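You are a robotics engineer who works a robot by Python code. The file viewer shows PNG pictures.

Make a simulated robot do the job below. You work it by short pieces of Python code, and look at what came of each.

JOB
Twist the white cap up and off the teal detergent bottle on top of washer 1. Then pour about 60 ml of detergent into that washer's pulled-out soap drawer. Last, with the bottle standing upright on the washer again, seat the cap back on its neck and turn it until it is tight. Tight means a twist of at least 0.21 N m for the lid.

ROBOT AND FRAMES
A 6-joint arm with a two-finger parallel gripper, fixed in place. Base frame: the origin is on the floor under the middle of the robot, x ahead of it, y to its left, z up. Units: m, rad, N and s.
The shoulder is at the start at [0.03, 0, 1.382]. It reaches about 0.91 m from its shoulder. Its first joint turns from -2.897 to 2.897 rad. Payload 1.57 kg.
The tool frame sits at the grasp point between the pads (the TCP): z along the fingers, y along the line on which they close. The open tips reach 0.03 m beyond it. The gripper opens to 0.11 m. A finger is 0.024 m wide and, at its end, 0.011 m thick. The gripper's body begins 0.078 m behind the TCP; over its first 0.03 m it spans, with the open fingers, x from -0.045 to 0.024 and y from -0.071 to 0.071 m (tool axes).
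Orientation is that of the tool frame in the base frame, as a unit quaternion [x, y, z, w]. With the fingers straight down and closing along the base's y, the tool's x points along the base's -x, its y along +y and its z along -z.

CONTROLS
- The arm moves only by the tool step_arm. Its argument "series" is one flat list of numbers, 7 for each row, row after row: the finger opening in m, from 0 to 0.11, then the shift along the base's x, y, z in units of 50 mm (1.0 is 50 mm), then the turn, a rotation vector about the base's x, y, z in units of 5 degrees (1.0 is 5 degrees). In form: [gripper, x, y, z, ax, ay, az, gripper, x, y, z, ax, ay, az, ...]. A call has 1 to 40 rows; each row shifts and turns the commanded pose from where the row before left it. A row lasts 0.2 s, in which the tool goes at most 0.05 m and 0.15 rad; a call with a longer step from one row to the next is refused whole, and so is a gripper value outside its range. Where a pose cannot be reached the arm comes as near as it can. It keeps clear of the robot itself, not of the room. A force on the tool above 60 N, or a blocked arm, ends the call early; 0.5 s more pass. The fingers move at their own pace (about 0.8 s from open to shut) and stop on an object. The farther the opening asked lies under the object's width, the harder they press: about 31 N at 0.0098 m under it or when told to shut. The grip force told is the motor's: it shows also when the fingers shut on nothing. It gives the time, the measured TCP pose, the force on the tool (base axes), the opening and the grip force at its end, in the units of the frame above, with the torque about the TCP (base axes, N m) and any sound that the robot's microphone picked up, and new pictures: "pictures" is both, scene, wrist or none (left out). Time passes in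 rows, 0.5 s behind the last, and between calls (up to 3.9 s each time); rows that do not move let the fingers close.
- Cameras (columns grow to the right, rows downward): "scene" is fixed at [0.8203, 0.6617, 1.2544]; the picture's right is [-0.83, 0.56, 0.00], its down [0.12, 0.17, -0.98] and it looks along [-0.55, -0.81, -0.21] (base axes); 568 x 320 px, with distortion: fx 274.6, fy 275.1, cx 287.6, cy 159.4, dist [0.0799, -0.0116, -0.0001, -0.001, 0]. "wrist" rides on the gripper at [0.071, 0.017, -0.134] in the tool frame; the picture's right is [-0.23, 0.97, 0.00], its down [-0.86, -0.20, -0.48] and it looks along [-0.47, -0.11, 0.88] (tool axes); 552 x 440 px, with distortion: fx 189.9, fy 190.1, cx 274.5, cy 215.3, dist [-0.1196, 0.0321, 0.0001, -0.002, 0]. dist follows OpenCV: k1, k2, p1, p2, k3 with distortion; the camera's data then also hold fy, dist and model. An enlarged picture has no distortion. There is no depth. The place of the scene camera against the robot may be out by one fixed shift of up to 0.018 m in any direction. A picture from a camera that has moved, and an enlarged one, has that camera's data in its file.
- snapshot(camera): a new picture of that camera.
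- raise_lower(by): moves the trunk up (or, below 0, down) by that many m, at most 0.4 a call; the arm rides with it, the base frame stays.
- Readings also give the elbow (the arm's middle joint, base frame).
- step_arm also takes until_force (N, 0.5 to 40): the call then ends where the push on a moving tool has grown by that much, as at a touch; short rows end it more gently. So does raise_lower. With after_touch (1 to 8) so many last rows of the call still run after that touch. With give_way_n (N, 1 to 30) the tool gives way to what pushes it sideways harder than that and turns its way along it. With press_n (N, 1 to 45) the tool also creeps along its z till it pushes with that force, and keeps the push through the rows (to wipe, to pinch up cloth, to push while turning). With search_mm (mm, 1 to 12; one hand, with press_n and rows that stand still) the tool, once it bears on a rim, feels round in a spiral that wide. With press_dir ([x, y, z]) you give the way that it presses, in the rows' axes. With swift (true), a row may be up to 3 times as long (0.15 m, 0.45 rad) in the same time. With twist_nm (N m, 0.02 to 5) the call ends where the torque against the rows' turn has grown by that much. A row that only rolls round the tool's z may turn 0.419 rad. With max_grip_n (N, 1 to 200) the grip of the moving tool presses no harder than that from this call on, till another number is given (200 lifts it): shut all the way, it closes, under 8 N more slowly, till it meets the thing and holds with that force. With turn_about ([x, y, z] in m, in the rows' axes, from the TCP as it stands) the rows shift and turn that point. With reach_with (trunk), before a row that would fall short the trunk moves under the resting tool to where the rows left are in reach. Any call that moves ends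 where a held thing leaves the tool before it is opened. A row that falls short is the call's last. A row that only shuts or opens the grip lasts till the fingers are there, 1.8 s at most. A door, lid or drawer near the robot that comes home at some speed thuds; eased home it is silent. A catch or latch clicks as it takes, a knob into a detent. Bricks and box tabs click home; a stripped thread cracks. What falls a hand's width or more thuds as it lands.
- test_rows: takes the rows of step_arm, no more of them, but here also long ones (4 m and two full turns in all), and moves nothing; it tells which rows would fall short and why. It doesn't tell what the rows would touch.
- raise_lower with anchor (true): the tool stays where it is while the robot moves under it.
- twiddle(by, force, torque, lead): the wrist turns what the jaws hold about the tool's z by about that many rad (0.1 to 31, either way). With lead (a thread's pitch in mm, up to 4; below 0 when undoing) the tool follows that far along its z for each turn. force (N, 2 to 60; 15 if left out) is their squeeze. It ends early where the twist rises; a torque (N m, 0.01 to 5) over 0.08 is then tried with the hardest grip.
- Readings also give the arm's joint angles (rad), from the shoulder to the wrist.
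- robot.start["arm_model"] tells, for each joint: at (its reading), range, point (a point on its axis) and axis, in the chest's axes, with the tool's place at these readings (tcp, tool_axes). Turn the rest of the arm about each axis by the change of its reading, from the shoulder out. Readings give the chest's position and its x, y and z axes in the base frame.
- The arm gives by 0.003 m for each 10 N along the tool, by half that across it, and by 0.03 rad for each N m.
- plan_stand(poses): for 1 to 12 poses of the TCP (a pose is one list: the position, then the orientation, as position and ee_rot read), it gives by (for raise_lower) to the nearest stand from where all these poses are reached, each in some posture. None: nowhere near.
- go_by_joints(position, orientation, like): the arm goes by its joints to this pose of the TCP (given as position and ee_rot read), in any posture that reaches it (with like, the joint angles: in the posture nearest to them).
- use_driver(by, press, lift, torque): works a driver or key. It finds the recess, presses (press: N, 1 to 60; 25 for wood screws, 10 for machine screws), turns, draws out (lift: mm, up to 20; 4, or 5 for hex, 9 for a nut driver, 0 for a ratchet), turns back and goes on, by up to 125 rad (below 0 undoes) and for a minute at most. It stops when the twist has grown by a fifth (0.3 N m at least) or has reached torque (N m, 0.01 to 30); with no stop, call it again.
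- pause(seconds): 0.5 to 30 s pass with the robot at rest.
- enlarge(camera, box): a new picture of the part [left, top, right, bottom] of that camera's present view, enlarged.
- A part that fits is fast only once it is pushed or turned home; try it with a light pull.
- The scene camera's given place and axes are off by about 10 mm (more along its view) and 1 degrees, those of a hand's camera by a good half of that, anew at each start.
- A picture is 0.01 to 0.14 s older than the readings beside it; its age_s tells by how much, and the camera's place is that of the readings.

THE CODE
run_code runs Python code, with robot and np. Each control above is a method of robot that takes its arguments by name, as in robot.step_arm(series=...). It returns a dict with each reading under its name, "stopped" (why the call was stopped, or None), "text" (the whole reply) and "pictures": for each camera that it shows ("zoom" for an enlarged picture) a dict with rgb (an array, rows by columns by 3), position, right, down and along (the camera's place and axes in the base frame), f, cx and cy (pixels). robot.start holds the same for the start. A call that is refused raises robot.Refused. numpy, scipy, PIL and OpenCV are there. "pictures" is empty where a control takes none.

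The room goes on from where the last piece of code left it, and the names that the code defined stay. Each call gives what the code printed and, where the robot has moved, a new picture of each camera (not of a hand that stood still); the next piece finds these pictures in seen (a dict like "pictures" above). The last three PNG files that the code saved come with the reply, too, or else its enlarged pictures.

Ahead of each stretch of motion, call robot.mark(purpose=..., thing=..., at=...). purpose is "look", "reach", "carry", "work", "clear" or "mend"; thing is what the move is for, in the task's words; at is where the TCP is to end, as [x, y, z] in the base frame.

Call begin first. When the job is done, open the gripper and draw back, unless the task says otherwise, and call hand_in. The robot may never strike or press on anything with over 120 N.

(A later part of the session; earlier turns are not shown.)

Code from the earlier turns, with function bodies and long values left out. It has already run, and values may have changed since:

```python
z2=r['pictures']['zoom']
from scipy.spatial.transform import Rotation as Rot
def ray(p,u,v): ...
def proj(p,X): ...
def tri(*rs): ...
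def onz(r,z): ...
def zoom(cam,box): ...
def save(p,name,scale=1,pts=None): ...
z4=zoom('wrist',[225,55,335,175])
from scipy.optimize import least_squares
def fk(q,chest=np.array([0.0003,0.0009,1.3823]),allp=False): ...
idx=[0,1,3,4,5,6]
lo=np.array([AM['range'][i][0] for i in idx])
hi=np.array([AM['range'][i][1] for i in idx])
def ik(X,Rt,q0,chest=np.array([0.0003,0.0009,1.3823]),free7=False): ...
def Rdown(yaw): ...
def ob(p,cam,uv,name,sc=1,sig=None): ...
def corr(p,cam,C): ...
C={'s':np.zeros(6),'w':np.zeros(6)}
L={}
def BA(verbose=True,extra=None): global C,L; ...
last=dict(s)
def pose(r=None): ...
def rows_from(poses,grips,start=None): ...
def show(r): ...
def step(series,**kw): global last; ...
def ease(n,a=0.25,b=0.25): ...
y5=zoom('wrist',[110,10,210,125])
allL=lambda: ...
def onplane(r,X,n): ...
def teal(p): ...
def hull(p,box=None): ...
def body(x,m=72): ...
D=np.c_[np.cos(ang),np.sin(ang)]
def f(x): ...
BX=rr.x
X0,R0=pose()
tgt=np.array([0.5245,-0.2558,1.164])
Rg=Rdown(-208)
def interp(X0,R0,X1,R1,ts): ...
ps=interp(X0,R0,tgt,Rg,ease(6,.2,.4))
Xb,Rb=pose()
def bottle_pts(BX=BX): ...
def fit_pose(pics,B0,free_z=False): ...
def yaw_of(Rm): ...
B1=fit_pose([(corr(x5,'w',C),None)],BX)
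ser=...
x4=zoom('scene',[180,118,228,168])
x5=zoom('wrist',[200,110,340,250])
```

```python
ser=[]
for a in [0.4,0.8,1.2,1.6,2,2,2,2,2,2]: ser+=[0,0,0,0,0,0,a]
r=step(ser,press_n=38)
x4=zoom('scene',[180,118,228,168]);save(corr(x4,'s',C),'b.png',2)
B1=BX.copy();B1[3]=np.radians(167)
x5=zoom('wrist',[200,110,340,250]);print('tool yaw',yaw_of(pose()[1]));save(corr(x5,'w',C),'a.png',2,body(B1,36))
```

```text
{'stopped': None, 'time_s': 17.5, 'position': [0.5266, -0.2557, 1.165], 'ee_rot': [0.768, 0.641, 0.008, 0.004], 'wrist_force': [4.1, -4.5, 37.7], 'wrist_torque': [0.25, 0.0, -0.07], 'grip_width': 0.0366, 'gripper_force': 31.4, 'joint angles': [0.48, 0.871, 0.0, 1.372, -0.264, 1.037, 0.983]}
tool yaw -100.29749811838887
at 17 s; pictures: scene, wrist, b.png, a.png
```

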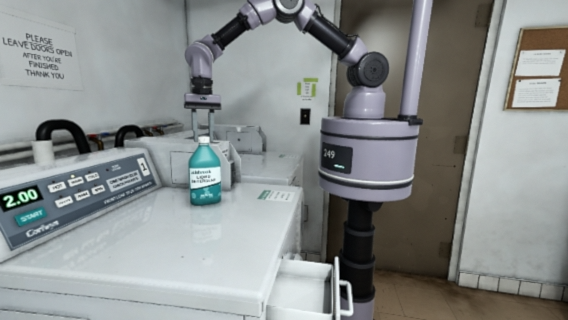

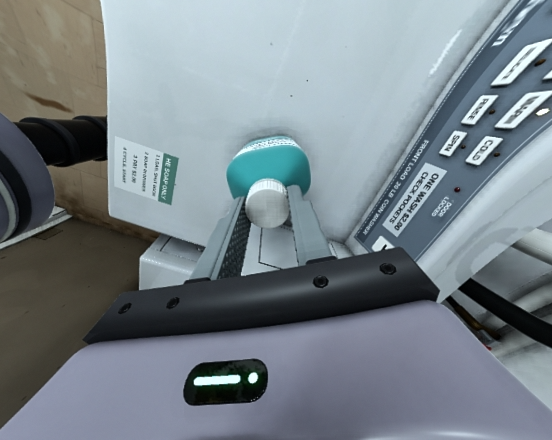

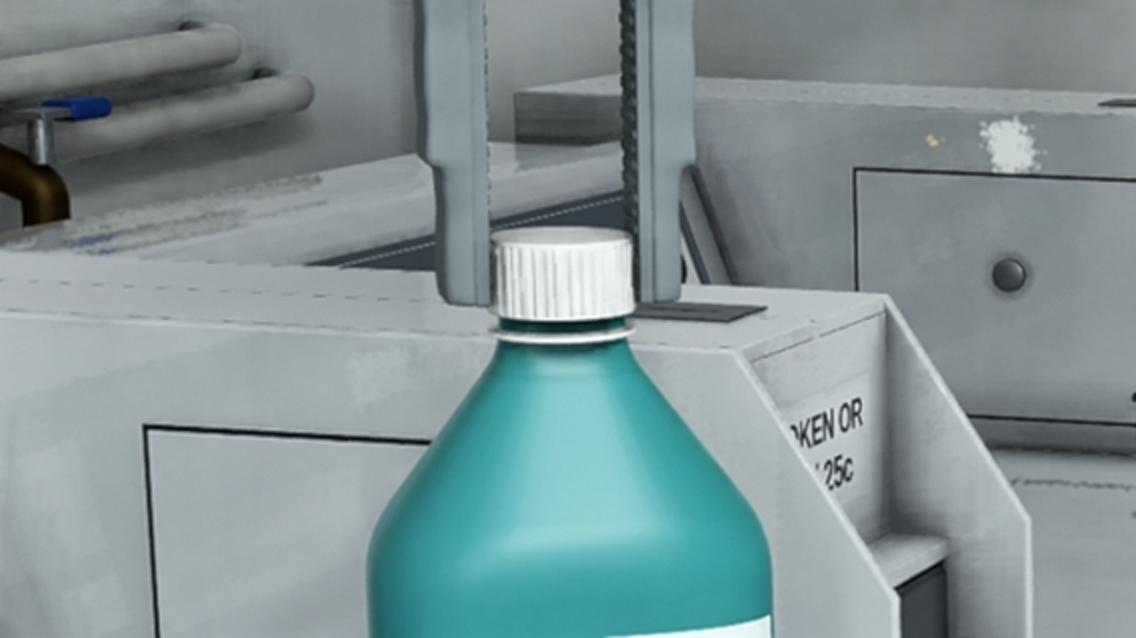

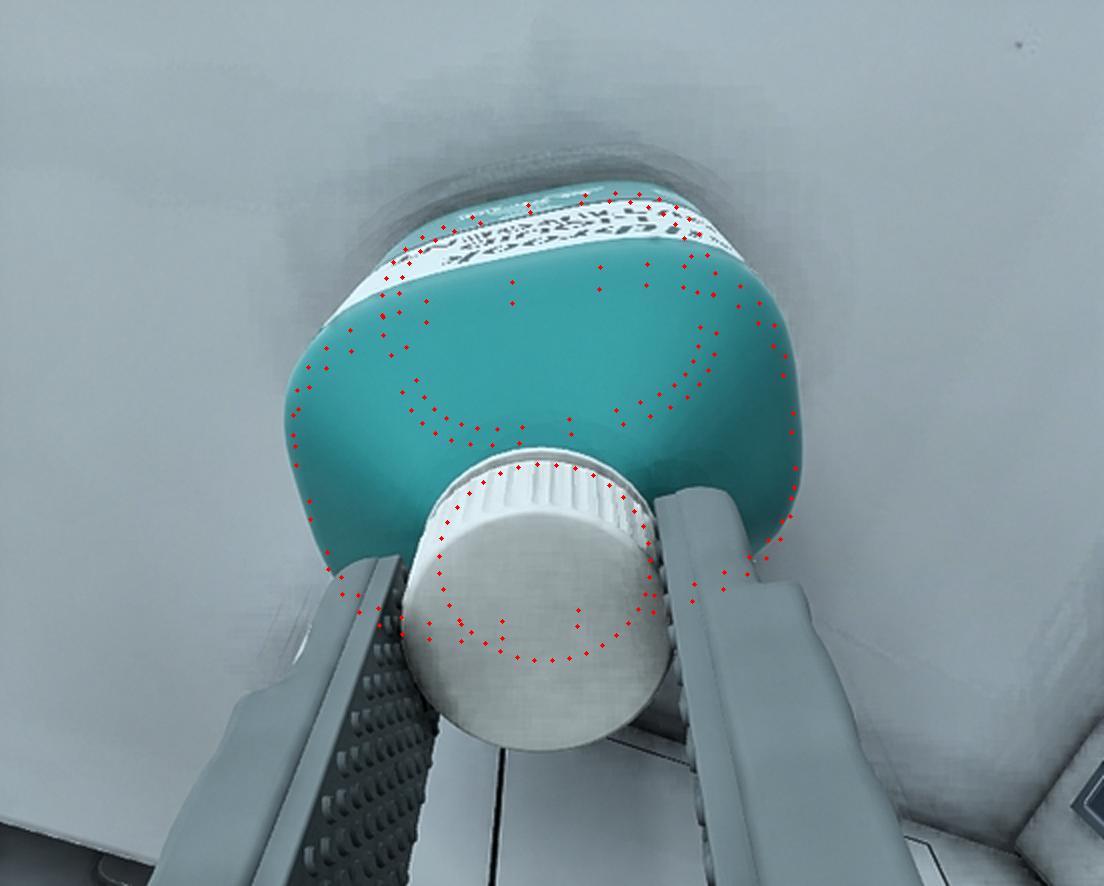

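```python
ser=[]
for a in [1,2,3,4,4,4,4,4,4,4,4,3,2,1]: ser+=[0,0,0,0,0,0,a]
print(sum(ser[6::7])*5)
r=step(ser,press_n=6)
x4=zoom('scene',[180,118,228,168]);save(corr(x4,'s',C),'b.png',2)
x5=zoom('wrist',[200,110,340,250]);print('tool yaw',yaw_of(pose()[1]));save(corr(x5,'w',C),'a.png',2,body(B1,36))
```

```text
220
{'stopped': None, 'time_s': 20.7, 'position': [0.5248, -0.2536, 1.1677], 'ee_rot': [0.865, -0.501, 0.001, 0.002], 'wrist_force': [0.4, 1.3, 5.8], 'wrist_torque': [0.01, 0.01, -0.06], 'grip_width': 0.0365, 'gripper_force': 30.9, 'joint angles': [0.473, 0.864, 0.0, 1.374, -0.29, 1.056, -2.847]}
tool yaw 119.84221160500095
at 21 s; pictures: scene, wrist, b.png, a.png
```

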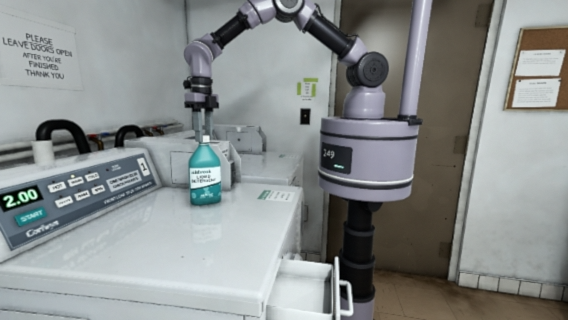

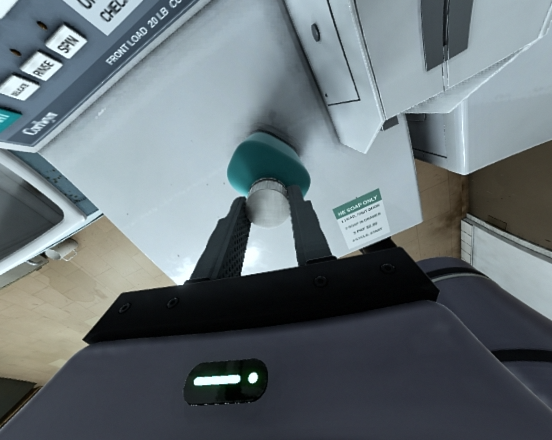

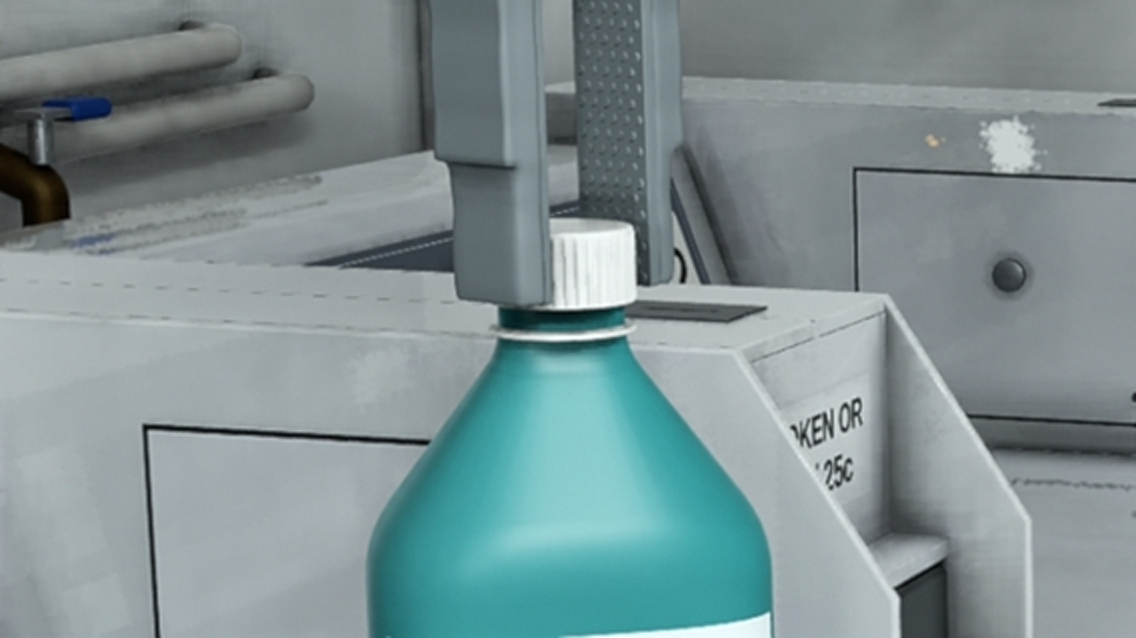

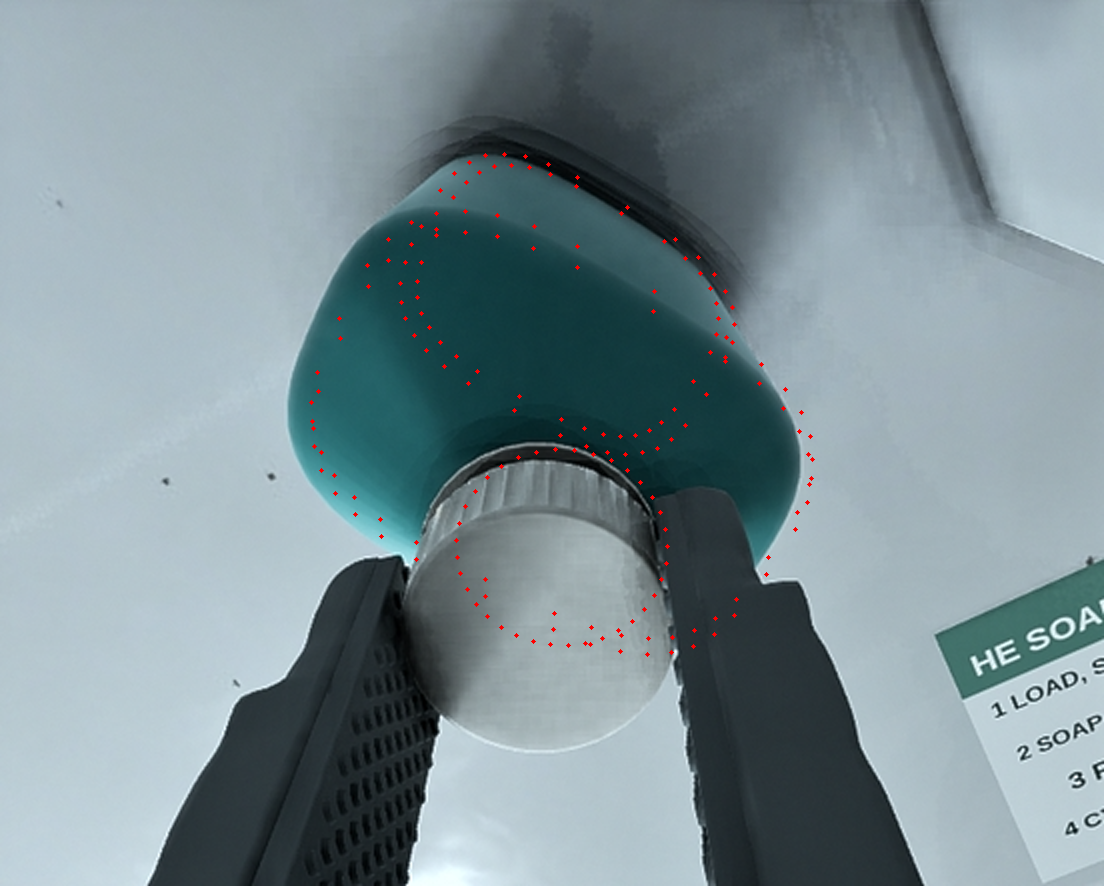

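```python
off_pose=pose()
ser=[0,0,0,0.03,0,0,0, 0,0,0,0.04,0,0,0]+[0]*21
r=step(ser)
x4=zoom('scene',[180,118,228,168]);save(corr(x4,'s',C),'b.png',2)
```

```text
{'stopped': None, 'time_s': 21.7, 'position': [0.525, -0.2531, 1.1678], 'ee_rot': [0.866, -0.5, 0.001, 0.002], 'wrist_force': [1.3, 1.2, -0.7], 'wrist_torque': [0.01, -0.05, 0.02], 'grip_width': 0.0365, 'gripper_force': 30.9, 'joint angles': [0.473, 0.86, 0.0, 1.377, -0.286, 1.054, -2.848]}
   ['mean force: [1.36, 0.76, -0.05]']
at 22 s; pictures: scene, wrist, b.png
```

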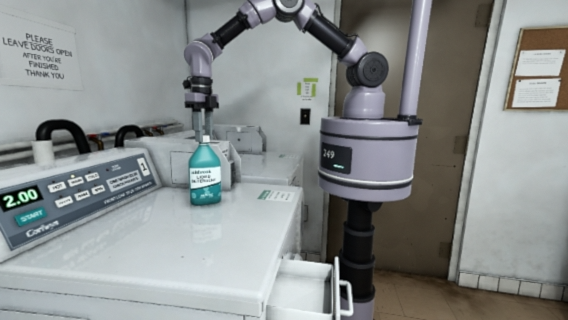

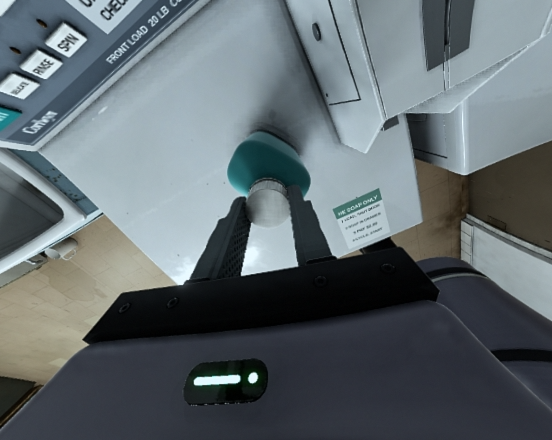

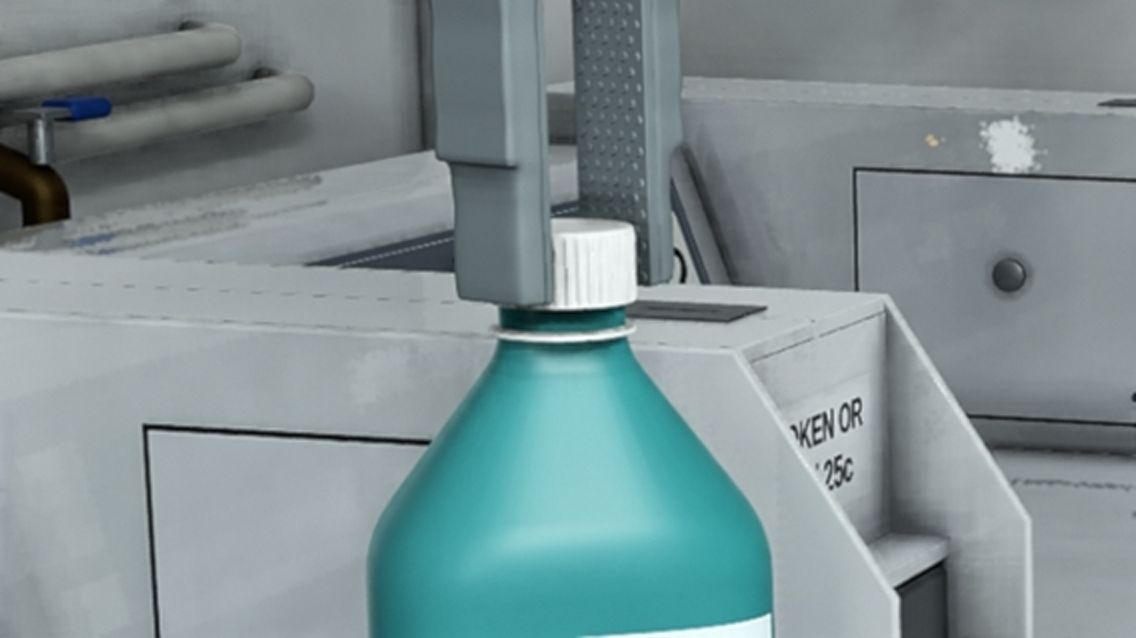

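```python
ser=[0,0,0,0.03,0,0,0]*4+[0,0,0,0.08,0,0,0]*4
r=step(ser,until_force=3)
x4=zoom('scene',[180,112,228,162]);save(corr(x4,'s',C),'b.png',2)
```

```text
{'stopped': 'stopped in row 8: the held thing left the tool; the commanded pose is now the measured one', 'time_s': 24.6, 'position': [0.5233, -0.2532, 1.1898], 'ee_rot': [0.866, -0.5, 0.001, 0.003], 'wrist_force': [0.0, -0.9, -0.4], 'wrist_torque': [0.02, 0.01, 0.0], 'grip_width': 0.0001, 'gripper_force': 23.5, 'joint angles': [0.473, 0.824, 0.0, 1.372, -0.304, 1.107, -2.864]}
   ['stopped in row 8: the held thing left the tool; the commanded pose is now the measured one']
at 25 s; pictures: scene, wrist, b.png
```

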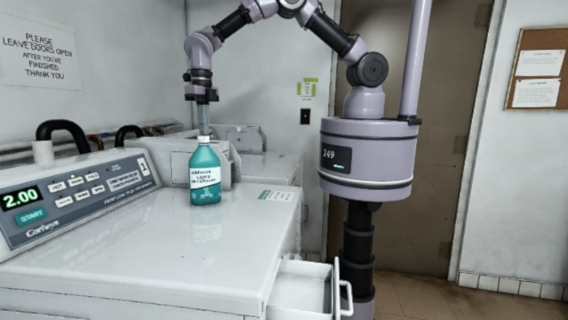

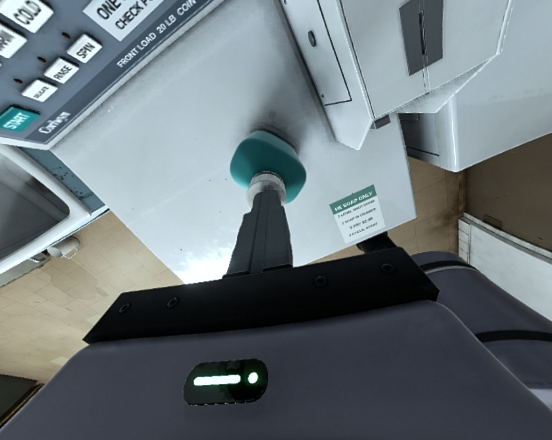

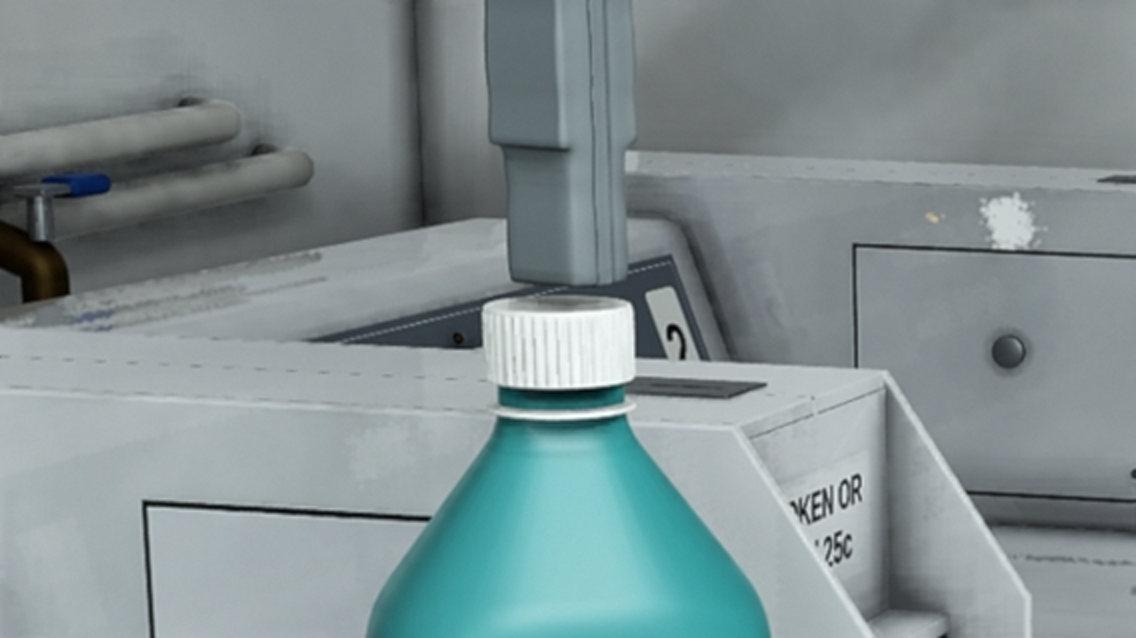

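```python
print(last['text'])
x6=zoom('wrist',[200,110,340,250]);save(corr(x6,'w',C),'a.png',2,body(B1,36))
x7=zoom('scene',[180,128,228,210]);save(corr(x7,'s',C),'b.png',2,body(B1,36))
x8=zoom('scene',[192,126,216,148]);save(x8,'c.png',2)
```

```text
time_s: 24.6
position: [0.5233, -0.2532, 1.1898]
ee_rot: [0.866, -0.5, 0.001, 0.003]
wrist_force: [0.0, -0.9, -0.4]
wrist_torque: [0.02, 0.01, 0.0]
grip_width: 0.0001
gripper_force: 23.5
joint angles: [0.473, 0.824, 0.0, 1.372, -0.304, 1.107, -2.864]
elbow: [0.2757, -0.125, 1.5859]
joints allow a turn about the tool's z of: [5.76, 0.0]
trunk travel left (down, up): [-0.375, 0.215]
chest position: [0.0006, 0.0001, 1.3814]
chest axes: [[1.0, 0.0, 0.0], [0.0, 1.0, -0.0001], [0.0, 0.0001, 1.0]]
stopped in row 8: the held thing left the tool; the commanded pose is now the measured one
at 25 s; pictures: a.png, b.png, c.png
```

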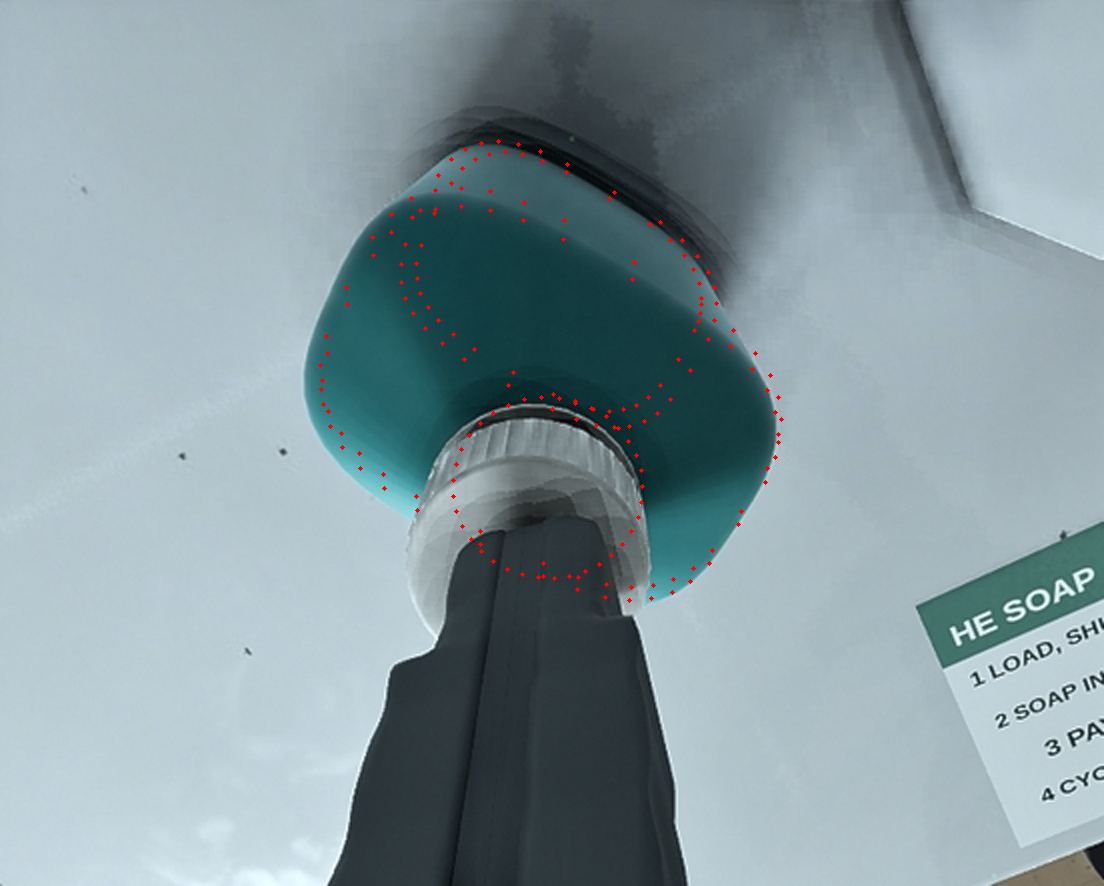

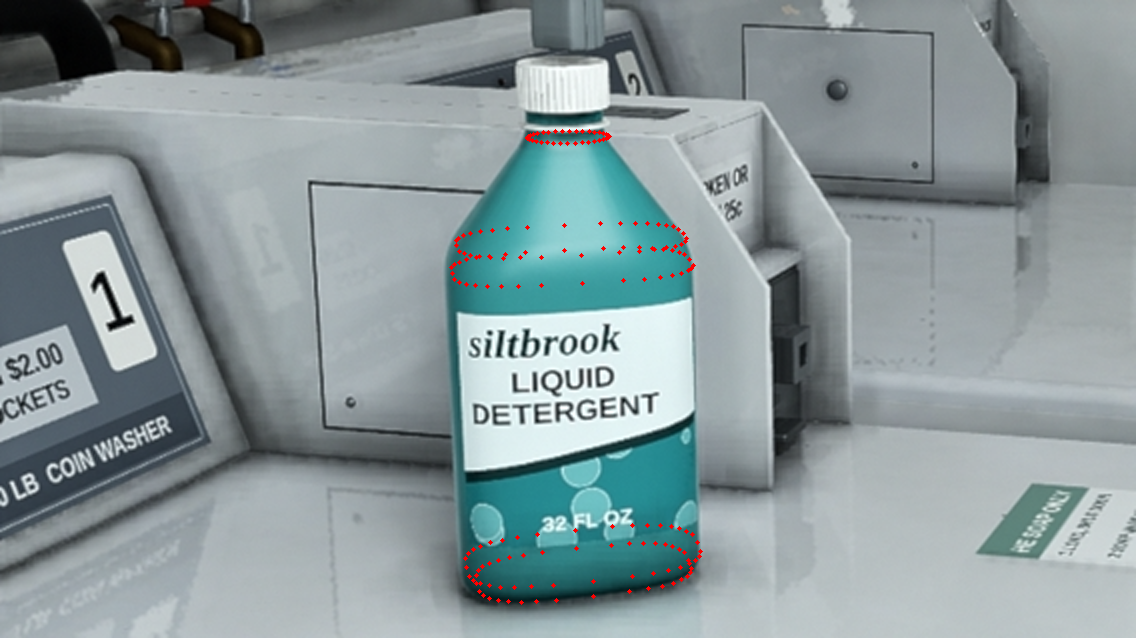

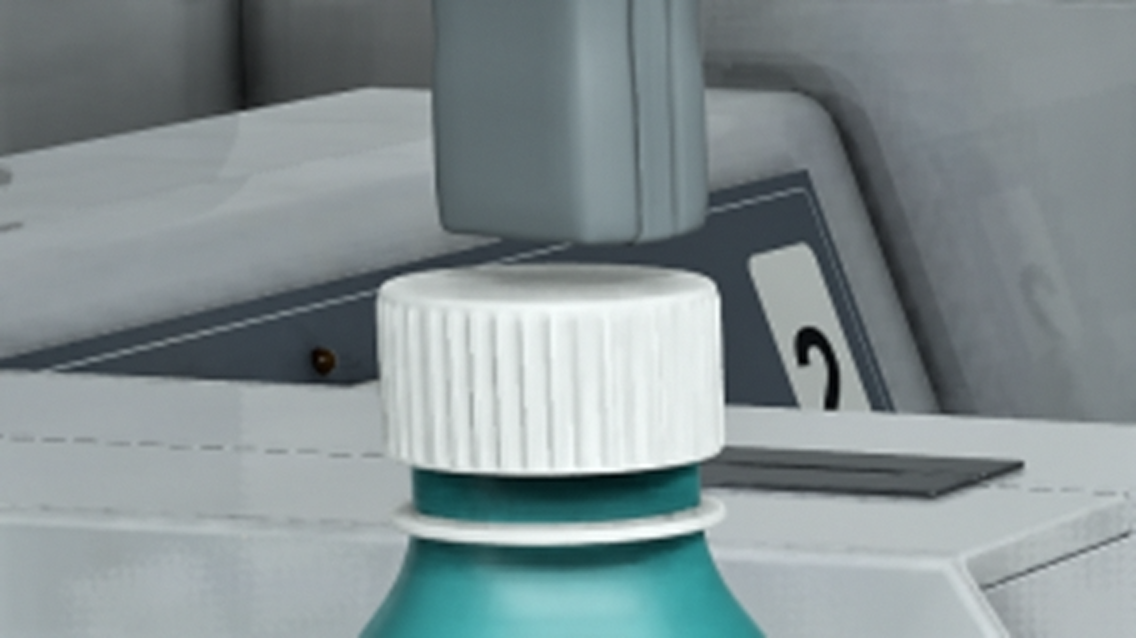

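```python
e=np.array([0.704,0.710,0]);e/=np.linalg.norm(e);nrm=np.array([-e[1],e[0],0]);ez=np.array([0,0,1.])
EN=lambda X:np.array([X@e,X@nrm,X[2]])
W=lambda a,b,z:a*e+b*nrm+z*ez
for k in ['dr_f+','dr_f-','cap','ch4','ch1','ch3','st_c']: print(k,EN(L[k]))
c4=corr(z4,'w',C);c2=corr(z2,'s',C);c5=corr(y5,'w',C)
print('corner',EN(onz(ray(c4,356,407),0.915)))
print('edge',EN(onz(ray(c5,703/2,150/2),0.915)),EN(onz(ray(c5,800/2,770/2),0.915)))
print('rim rear',EN(onz(ray(c2,168,104),0.8525)),EN(onz(ray(c2,127,269),0.8525)),EN(onz(ray(c4,153,260),0.8525)),EN(onz(ray(c4,306,362),0.8525)))
print('panel',[EN(v) for v in [tri(ray(c2,381,99),ray(c4,216,84),ray(c5,490/2,797/2))[0],tri(ray(c4,408,234),ray(c5,294/2,51/2))[0]]])
print('floor corner',EN(onplane(ray(c5,490/2,225/2),L['dr_f+']-0.003*nrm,nrm)),EN(onplane(ray(c2,336,180),L['dr_f-']+0.003*e,e)))
print('handle',EN(tri(ray(c2,423,191),ray(c4,288,99))[0]))
def allik(X,Rt,chest=np.array([0.0003,0.0009,1.3823]),n=24,seed=0):
    rg=np.random.default_rng(seed);out=[]
    for i in range(n):
        q=np.zeros(7);q[idx]=rg.uniform(lo,hi);q[0]=-np.arctan2(X[1],X[0]);q[1]=0.9;q[3]=1.4
        q,er=ik(X,Rt,q,chest,free7=True)
        q[6]=(q[6]+np.pi)%(2*np.pi)-np.pi
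        if er<1e-4 and not any(np.allclose(q,o,atol=0.02) for o in out): out.append(q)
    return out
def Rside(psi,phi,up=True):
    ps_,ph=np.radians([psi,phi])
    z=np.array([np.cos(ps_)*np.cos(ph),np.sin(ps_)*np.cos(ph),-np.sin(ph)])
    x=np.array([np.cos(ps_)*np.sin(ph),np.sin(ps_)*np.sin(ph),np.cos(ph)])*(1 if up else -1)
    return np.stack([x,np.cross(z,x),z],1)
for phi in [0,15,30,45]:
    for q in allik(np.array([0.525,-0.255,1.005]),Rside(-15,phi)):
        print(phi,q,[p.round(2) for p in fk(q,allp=True)[2][3:]])
```

```text
dr_f+ [ 0.5569 -0.1078  0.8519]
dr_f- [ 0.3835 -0.1078  0.8531]
cap [ 0.1876 -0.5526  1.1503]
ch4 [ 0.0583 -0.5116  0.921 ]
ch1 [ 0.0581 -0.5112  1.0287]
ch3 [-0.0676 -0.561   1.1003]
st_c [ 0.1252 -0.2571  0.921 ]
corner [ 0.6116 -0.2427  0.915 ]
edge [ 0.538  -0.2399  0.915 ] [ 0.3797 -0.2392  0.915 ]
rim rear [ 0.3821 -0.254   0.8525] [ 0.5569 -0.2437  0.8525] [ 0.3826 -0.2393  0.8525] [ 0.5578 -0.2401  0.8525]
panel [array([ 0.368 , -0.0959,  0.8673]), array([ 0.572 , -0.0969,  0.8669])]
floor corner [ 0.5533 -0.1108  0.7995] [ 0.3865 -0.1262  0.809 ]
handle [ 0.4235 -0.0668  0.8343]
0 [ 0.6387  1.6361  0.      1.6714  2.0196  2.1397 -0.8019] [array([ 0.3 , -0.2 ,  1.32]), array([ 0.32, -0.21,  1.22]), array([ 0.29, -0.19,  1.  ]), array([ 0.36, -0.21,  1.  ])]
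0 [ 0.6387  1.6361  0.      1.6712  0.3581 -2.139  -2.4634] [array([ 0.3 , -0.2 ,  1.32]), array([ 0.32, -0.21,  1.22]), array([ 0.29, -0.19,  1.  ]), array([ 0.36, -0.21,  1.  ])]
15 [ 0.6294  1.4527  0.      1.8465  2.2433  1.7534 -0.598 ] [array([ 0.31, -0.2 ,  1.39]), array([ 0.33, -0.21,  1.28]), array([ 0.3 , -0.19,  1.07]), array([ 0.36, -0.21,  1.05])]
15 [ 0.6295  1.4527  0.      1.8462  0.1837 -1.7527 -2.6576] [array([ 0.31, -0.2 ,  1.39]), array([ 0.33, -0.21,  1.28]), array([ 0.3 , -0.19,  1.07]), array([ 0.36, -0.21,  1.05])]
30 [ 0.6048  1.282   0.      1.9278  2.4435  1.3106 -0.3927] [array([ 0.31, -0.19,  1.45]), array([ 0.33, -0.21,  1.34]), array([ 0.32, -0.2 ,  1.13]), array([ 0.38, -0.22,  1.09])]
30 [ 0.6049  1.282   0.      1.9275  0.0357 -1.3099 -2.8005] [array([ 0.31, -0.19,  1.45]), array([ 0.33, -0.21,  1.34]), array([ 0.32, -0.2 ,  1.13]), array([ 0.38, -0.22,  1.09])]
45 [ 0.5716  1.1491  0.      1.9089 -0.1242 -0.8215 -2.8881] [array([ 0.31, -0.18,  1.49]), array([ 0.34, -0.2 ,  1.39]), array([ 0.36, -0.21,  1.18]), array([ 0.41, -0.22,  1.13])]
45 [ 0.5715  1.1491  0.      1.9093  2.5883  0.8222 -0.1756] [array([ 0.31, -0.18,  1.49]), array([ 0.34, -0.2 ,  1.39]), array([ 0.36, -0.21,  1.18]), array([ 0.41, -0.22,  1.13])]
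at 25 s; pictures: none, as the robot has not moved
```

```python
p=corr(x6,'w',C);Xc=onz(ray(p,528.5/2,571/2),1.1533);print('cap by wrist',Xc,'tool',pose()[0])
robot.mark(purpose='mend',thing='white cap',at=[0.525,-0.254,1.166])
X0,R0=pose()
tgt=np.array([Xc[0],Xc[1],1.1665])
ps=[(X0,R0)]+interp(X0,R0,tgt,Rdown(120),ease(5,.3,.4))
r=step(rows_from(ps,0.052))
Xb,Rb=pose()
x4=zoom('scene',[180,118,228,168]);save(corr(x4,'s',C),'b.png',2)
x5=zoom('wrist',[220,160,330,270]);save(corr(x5,'w',C),'a.png',2,[Xb+Rb@[0,0,Xb[2]-1.1533]])
```

```text
cap by wrist [ 0.526  -0.2532  1.1533] tool [ 0.5233 -0.2532  1.1898]
{'stopped': None, 'time_s': 26.8, 'position': [0.5246, -0.2523, 1.1654], 'ee_rot': [0.866, -0.5, 0.0, -0.003], 'wrist_force': [-0.4, -0.3, 0.8], 'wrist_torque': [0.04, -0.03, -0.06], 'grip_width': 0.0523, 'gripper_force': 0.0, 'joint angles': [0.476, 0.867, 0.0, 1.37, -0.279, 1.058, -2.859]}
at 27 s; pictures: scene, wrist, b.png, a.png
```

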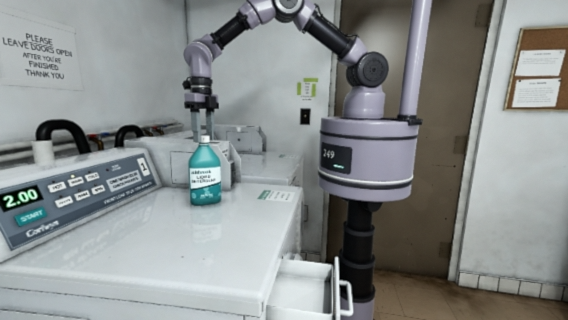

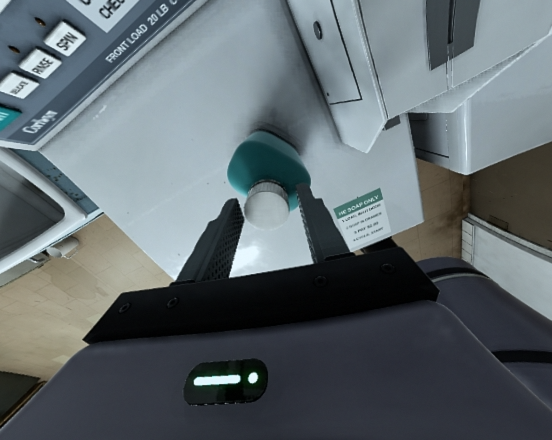

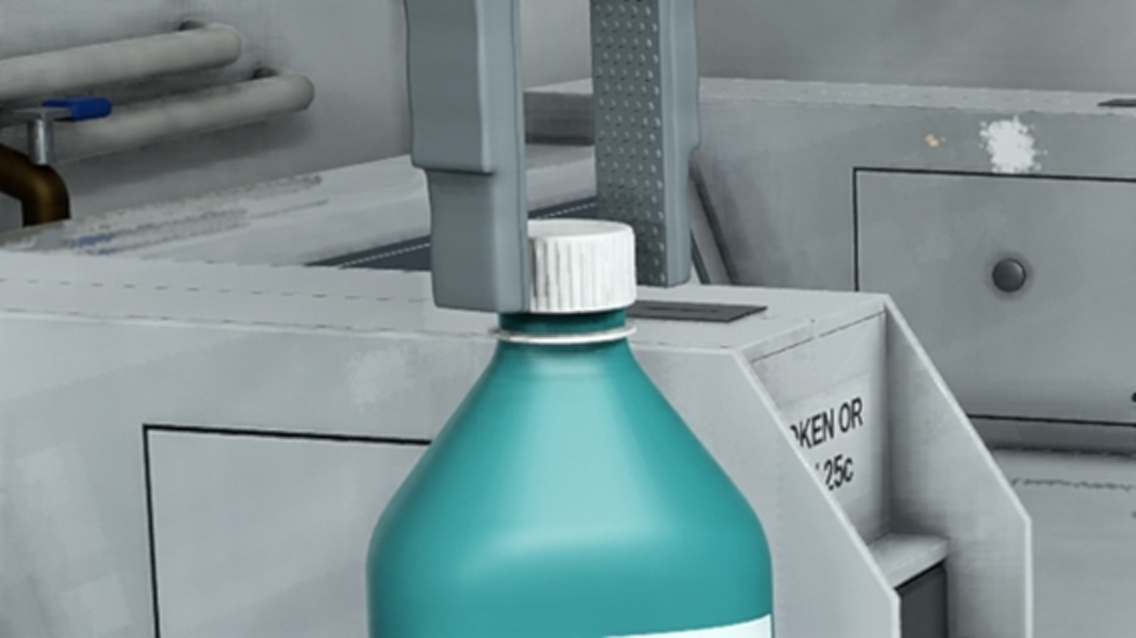

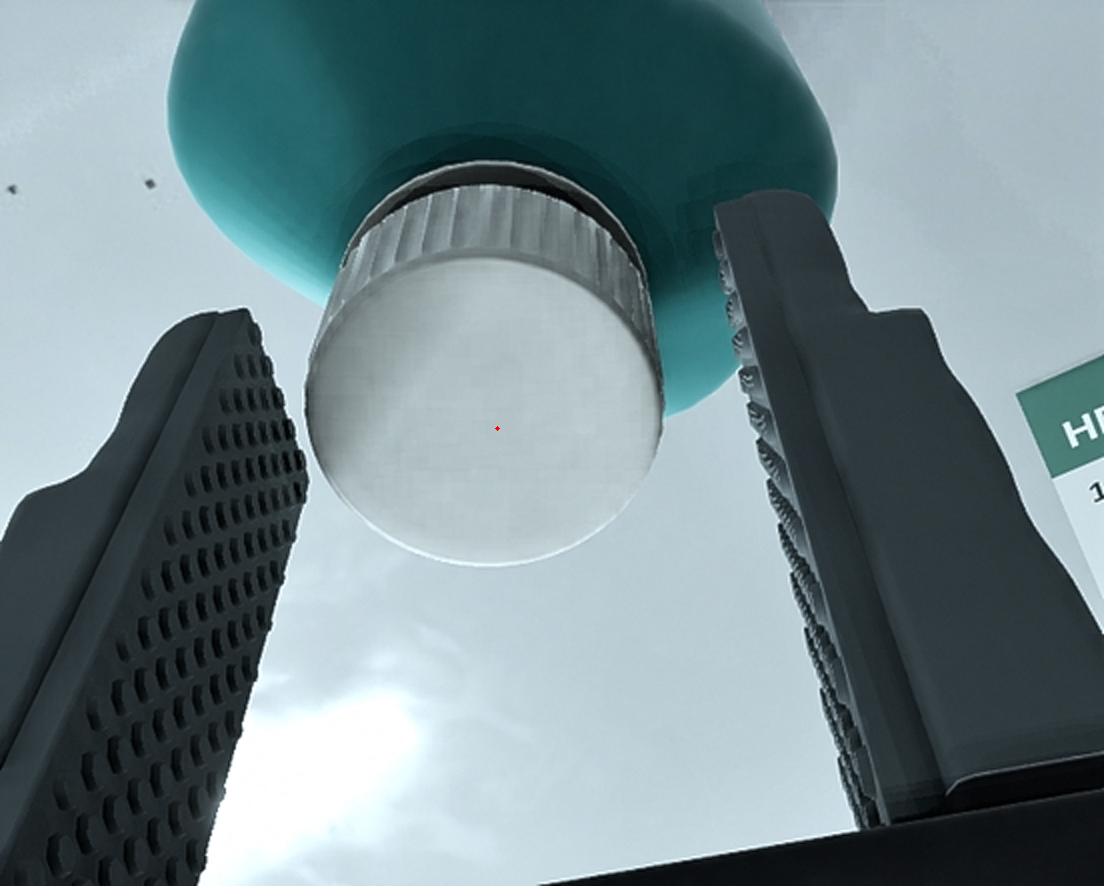

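```python
p=corr(x5,'w',C);d=onz(ray(p,485/2,413/2),1.1533)-(Xb+Rb@[0,0,Xb[2]-1.1533]);print(d)
d=d*0.9
r=step([0.046,d[0]/.05,d[1]/.05,0,0,0,0]+[0]*7*4)
x5=zoom('wrist',[220,160,330,270]);save(x5,'c.png',2)
r=step([0,0,0,0.04,0,0,0]*3+[0]*7*4)
x4=zoom('scene',[180,118,228,168]);save(corr(x4,'s',C),'b.png',2)
x5=zoom('wrist',[220,160,330,270]);save(x5,'a.png',2)
```

```text
[ 0.0016 -0.0013 -0.    ]
{'stopped': None, 'time_s': 28.2, 'position': [0.5271, -0.2555, 1.166], 'ee_rot': [0.866, -0.5, 0.0, -0.003], 'wrist_force': [0.7, -0.5, 0.2], 'wrist_torque': [0.04, -0.02, 0.02], 'grip_width': 0.0363, 'gripper_force': 30.6, 'joint angles': [0.476, 0.873, 0.0, 1.36, -0.281, 1.066, -2.861]}
   ['mean force: [-0.03, 0.1, 0.2]']
{'stopped': None, 'time_s': 29.7, 'position': [0.528, -0.2551, 1.1729], 'ee_rot': [0.866, -0.5, 0.0, -0.003], 'wrist_force': [-0.4, -0.2, 0.3], 'wrist_torque': [0.04, 0.04, 0.0], 'grip_width': 0.0363, 'gripper_force': 30.7, 'joint angles': [0.475, 0.864, 0.0, 1.351, -0.286, 1.086, -2.866]}
   ['mean force: [-1.15, 0.63, 0.08]']
at 30 s; pictures: scene, wrist, c.png, b.png, a.png
```

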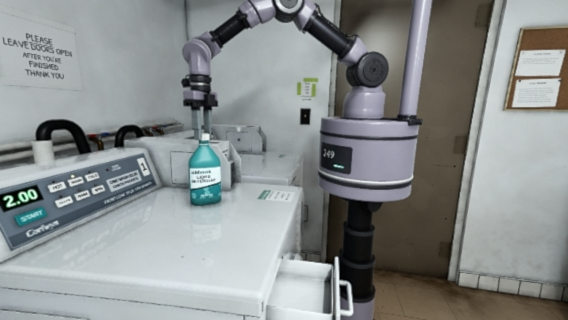

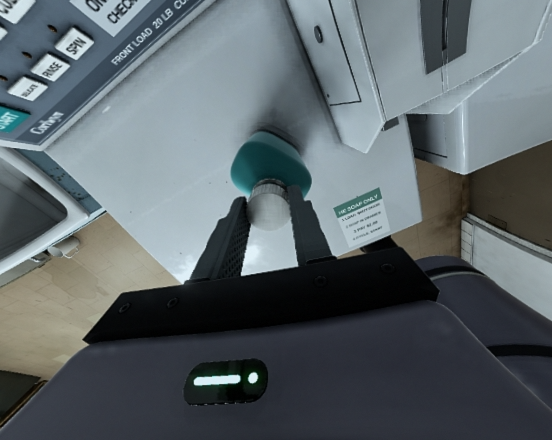

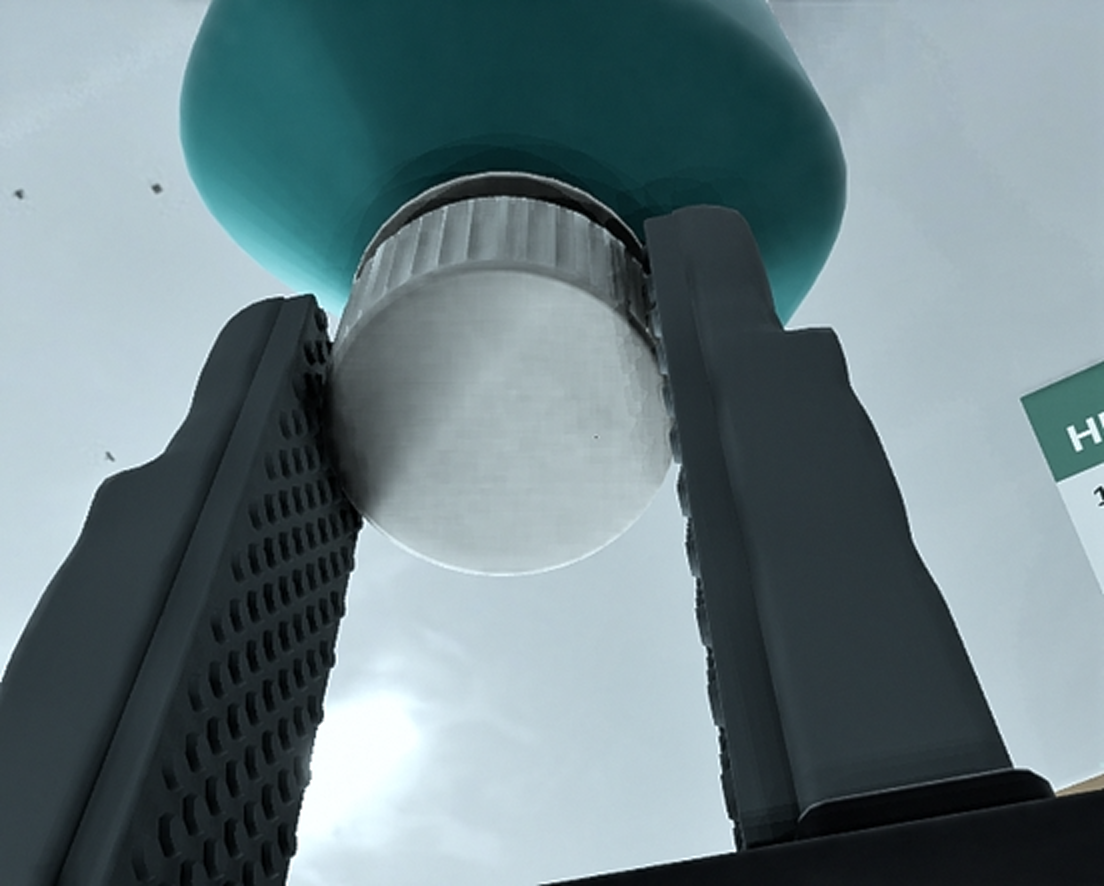

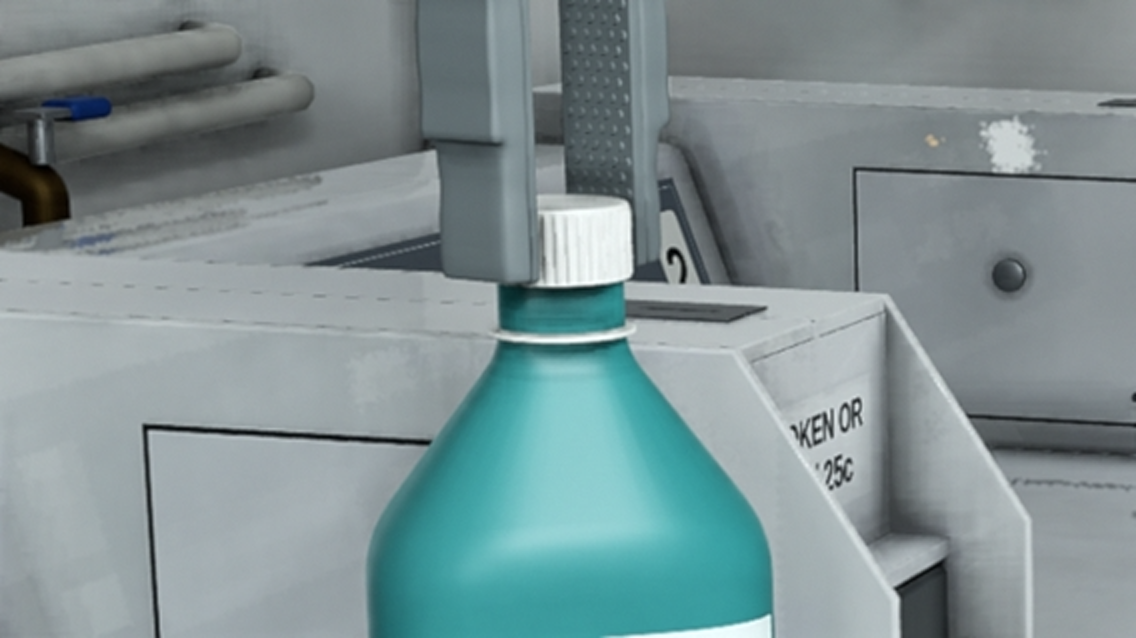

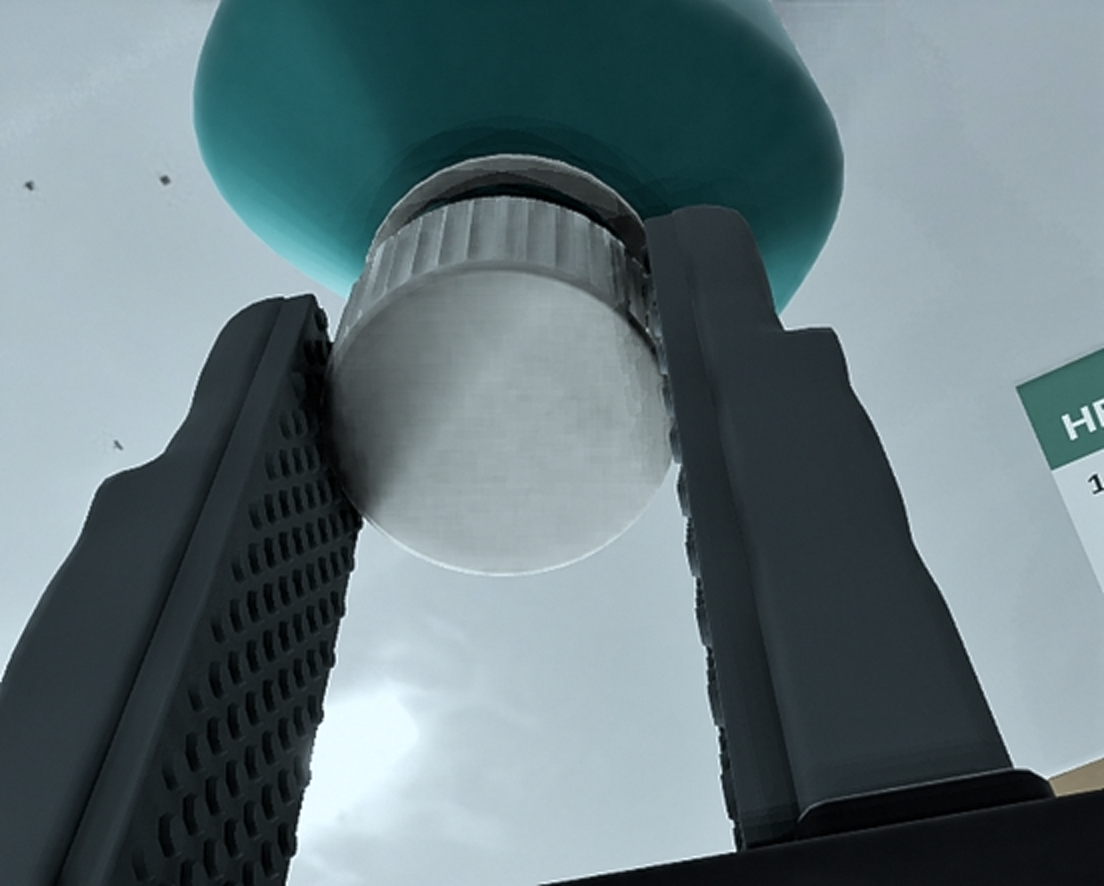

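```python
robot.mark(purpose='carry',thing='white cap',at=[0.60,-0.09,0.954])
r=step([0,-0.01,0.005,0.1,0,0,0, 0,-0.005,0.005,0.17,0,0,0, 0,0,0,0.17,0,0,0, 0,0,0,0.1,0,0,0])
x4=zoom('scene',[180,112,228,162]);save(corr(x4,'s',C),'b.png',2)
x5=zoom('wrist',[200,110,340,250]);save(x5,'a.png',2)
print(ik(np.array([0.60,-0.09,0.954]),Rdown(138),last['joint angles']))
HG=0.085;HL=0.227
def pour_pose(lip,psi,th,phi):
    ps_=np.radians(psi);ax=np.array([np.cos(ps_),np.sin(ps_),0]);fw=np.array([np.sin(ps_),-np.cos(ps_),0])
    Rt=Rot.from_rotvec(ax*np.radians(th)).as_matrix()
    X=lip-Rt@(ez*(HL-HG)+fw*0.014)
    return X,Rt@Rside(psi,phi)
for phi in [15]:
  for psi in [10,25,45]:
    q=np.array([-0.7,1.45,0,1.85,0.18,-1.75,-2.66])
    for th,zl in [(0,1.15),(30,1.06),(60,0.96),(80,0.93),(100,0.92)]:
        X,Rt=pour_pose(W(0.47,-0.165,zl),psi,th,phi)
        q,er=ik(X,Rt,q);pts=fk(q,allp=True)[2]
        print(phi,psi,th,q.round(2),round(er,4),'tcp',X.round(3),'wrist',pts[5].round(3),'elbow',pts[3].round(2))
```

```text
{'stopped': None, 'time_s': 30.9, 'position': [0.5268, -0.2539, 1.1989], 'ee_rot': [0.866, -0.5, 0.0, -0.003], 'wrist_force': [-0.6, 0.3, 0.0], 'wrist_torque': [0.01, 0.01, -0.03], 'grip_width': 0.0363, 'gripper_force': 30.8, 'joint angles': [0.475, 0.819, 0.0, 1.347, -0.305, 1.145, -2.883]}
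(array([ 0.1582,  1.3716,  0.    ,  1.0642, -0.2145,  0.8212, -2.7813]), np.float64(7.412541596555662e-09))
15 10 0 [-0.8   1.47  0.    2.04  1.25 -1.97 -2.28] 0.0 tcp [0.446 0.231 1.008] wrist [0.215 0.191 1.071] elbow [0.27 0.25 1.38]
15 10 30 [-0.91  1.67  0.    1.75  1.2  -1.91 -1.83] 0.0 tcp [0.434 0.299 0.944] wrist [0.208 0.228 0.998] elbow [0.24 0.27 1.31]
15 10 60 [-0.96  1.85  0.    1.45  1.18 -1.92 -1.37] 0.0 tcp [0.426 0.346 0.901] wrist [0.204 0.251 0.933] elbow [0.21 0.26 1.25]
15 10 80 [-0.98  1.86  0.    1.43  1.22 -2.03 -0.99] 0.0 tcp [0.423 0.358 0.919] wrist [0.203 0.256 0.93 ] elbow [0.21 0.26 1.25]
15 10 100 [-0.96  1.81  0.    1.51  1.33 -2.21 -0.53] 0.0 tcp [0.424 0.353 0.958] wrist [0.204 0.251 0.948] elbow [0.22 0.27 1.27]
15 25 0 [-0.58  1.5   0.    2.1   0.92 -2.2  -2.3 ] 0.0 tcp [0.442 0.23  1.008] wrist [0.229 0.131 1.071] elbow [0.32 0.19 1.37]
15 25 30 [-0.73  1.69  0.    1.85  0.91 -2.16 -1.78] 0.0 tcp [0.413 0.293 0.944] wrist [0.214 0.165 0.998] elbow [0.28 0.23 1.3 ]
15 25 60 [-0.82  1.87  0.    1.58  0.92 -2.18 -1.27] 0.0 tcp [0.393 0.335 0.901] wrist [0.203 0.187 0.933] elbow [0.25 0.23 1.25]
15 25 80 [-0.84  1.88  0.    1.57  0.99 -2.31 -0.85] 0.0 tcp [0.388 0.347 0.919] wrist [0.201 0.191 0.93 ] elbow [0.24 0.24 1.24]
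15 25 100 [-0.82  1.83  0.    1.64  1.14 -2.53 -0.35] 0.0 tcp [0.39  0.342 0.958] wrist [0.203 0.187 0.948] elbow [0.25 0.24 1.26]
15 45 0 [-0.25  1.49  0.    2.08  0.17 -2.06 -2.66] 0.0 tcp [0.438 0.227 1.008] wrist [0.272 0.061 1.071] elbow [0.37 0.08 1.38]
15 45 30 [-0.38  1.7   0.    1.88  0.22 -2.15 -2.08] 0.0 tcp [0.389 0.276 0.944] wrist [0.246 0.088 0.998] elbow [0.34 0.13 1.3 ]
15 45 60 [-0.48  1.89  0.    1.65  0.26 -2.24 -1.48] 0.0 tcp [0.356 0.309 0.901] wrist [0.229 0.105 0.933] elbow [0.31 0.15 1.24]
15 45 80 [-0.5   1.9   0.    1.64  0.33 -2.38 -1.05] 0.0 tcp [0.347 0.318 0.919] wrist [0.225 0.108 0.93 ] elbow [0.3  0.15 1.24]
15 45 100 [-0.48  1.85  0.    1.71  0.44 -2.58 -0.59] 0.0 tcp [0.351 0.315 0.958] wrist [0.229 0.105 0.948] elbow [0.31 0.15 1.25]
at 31 s; pictures: scene, wrist, b.png, a.png
```

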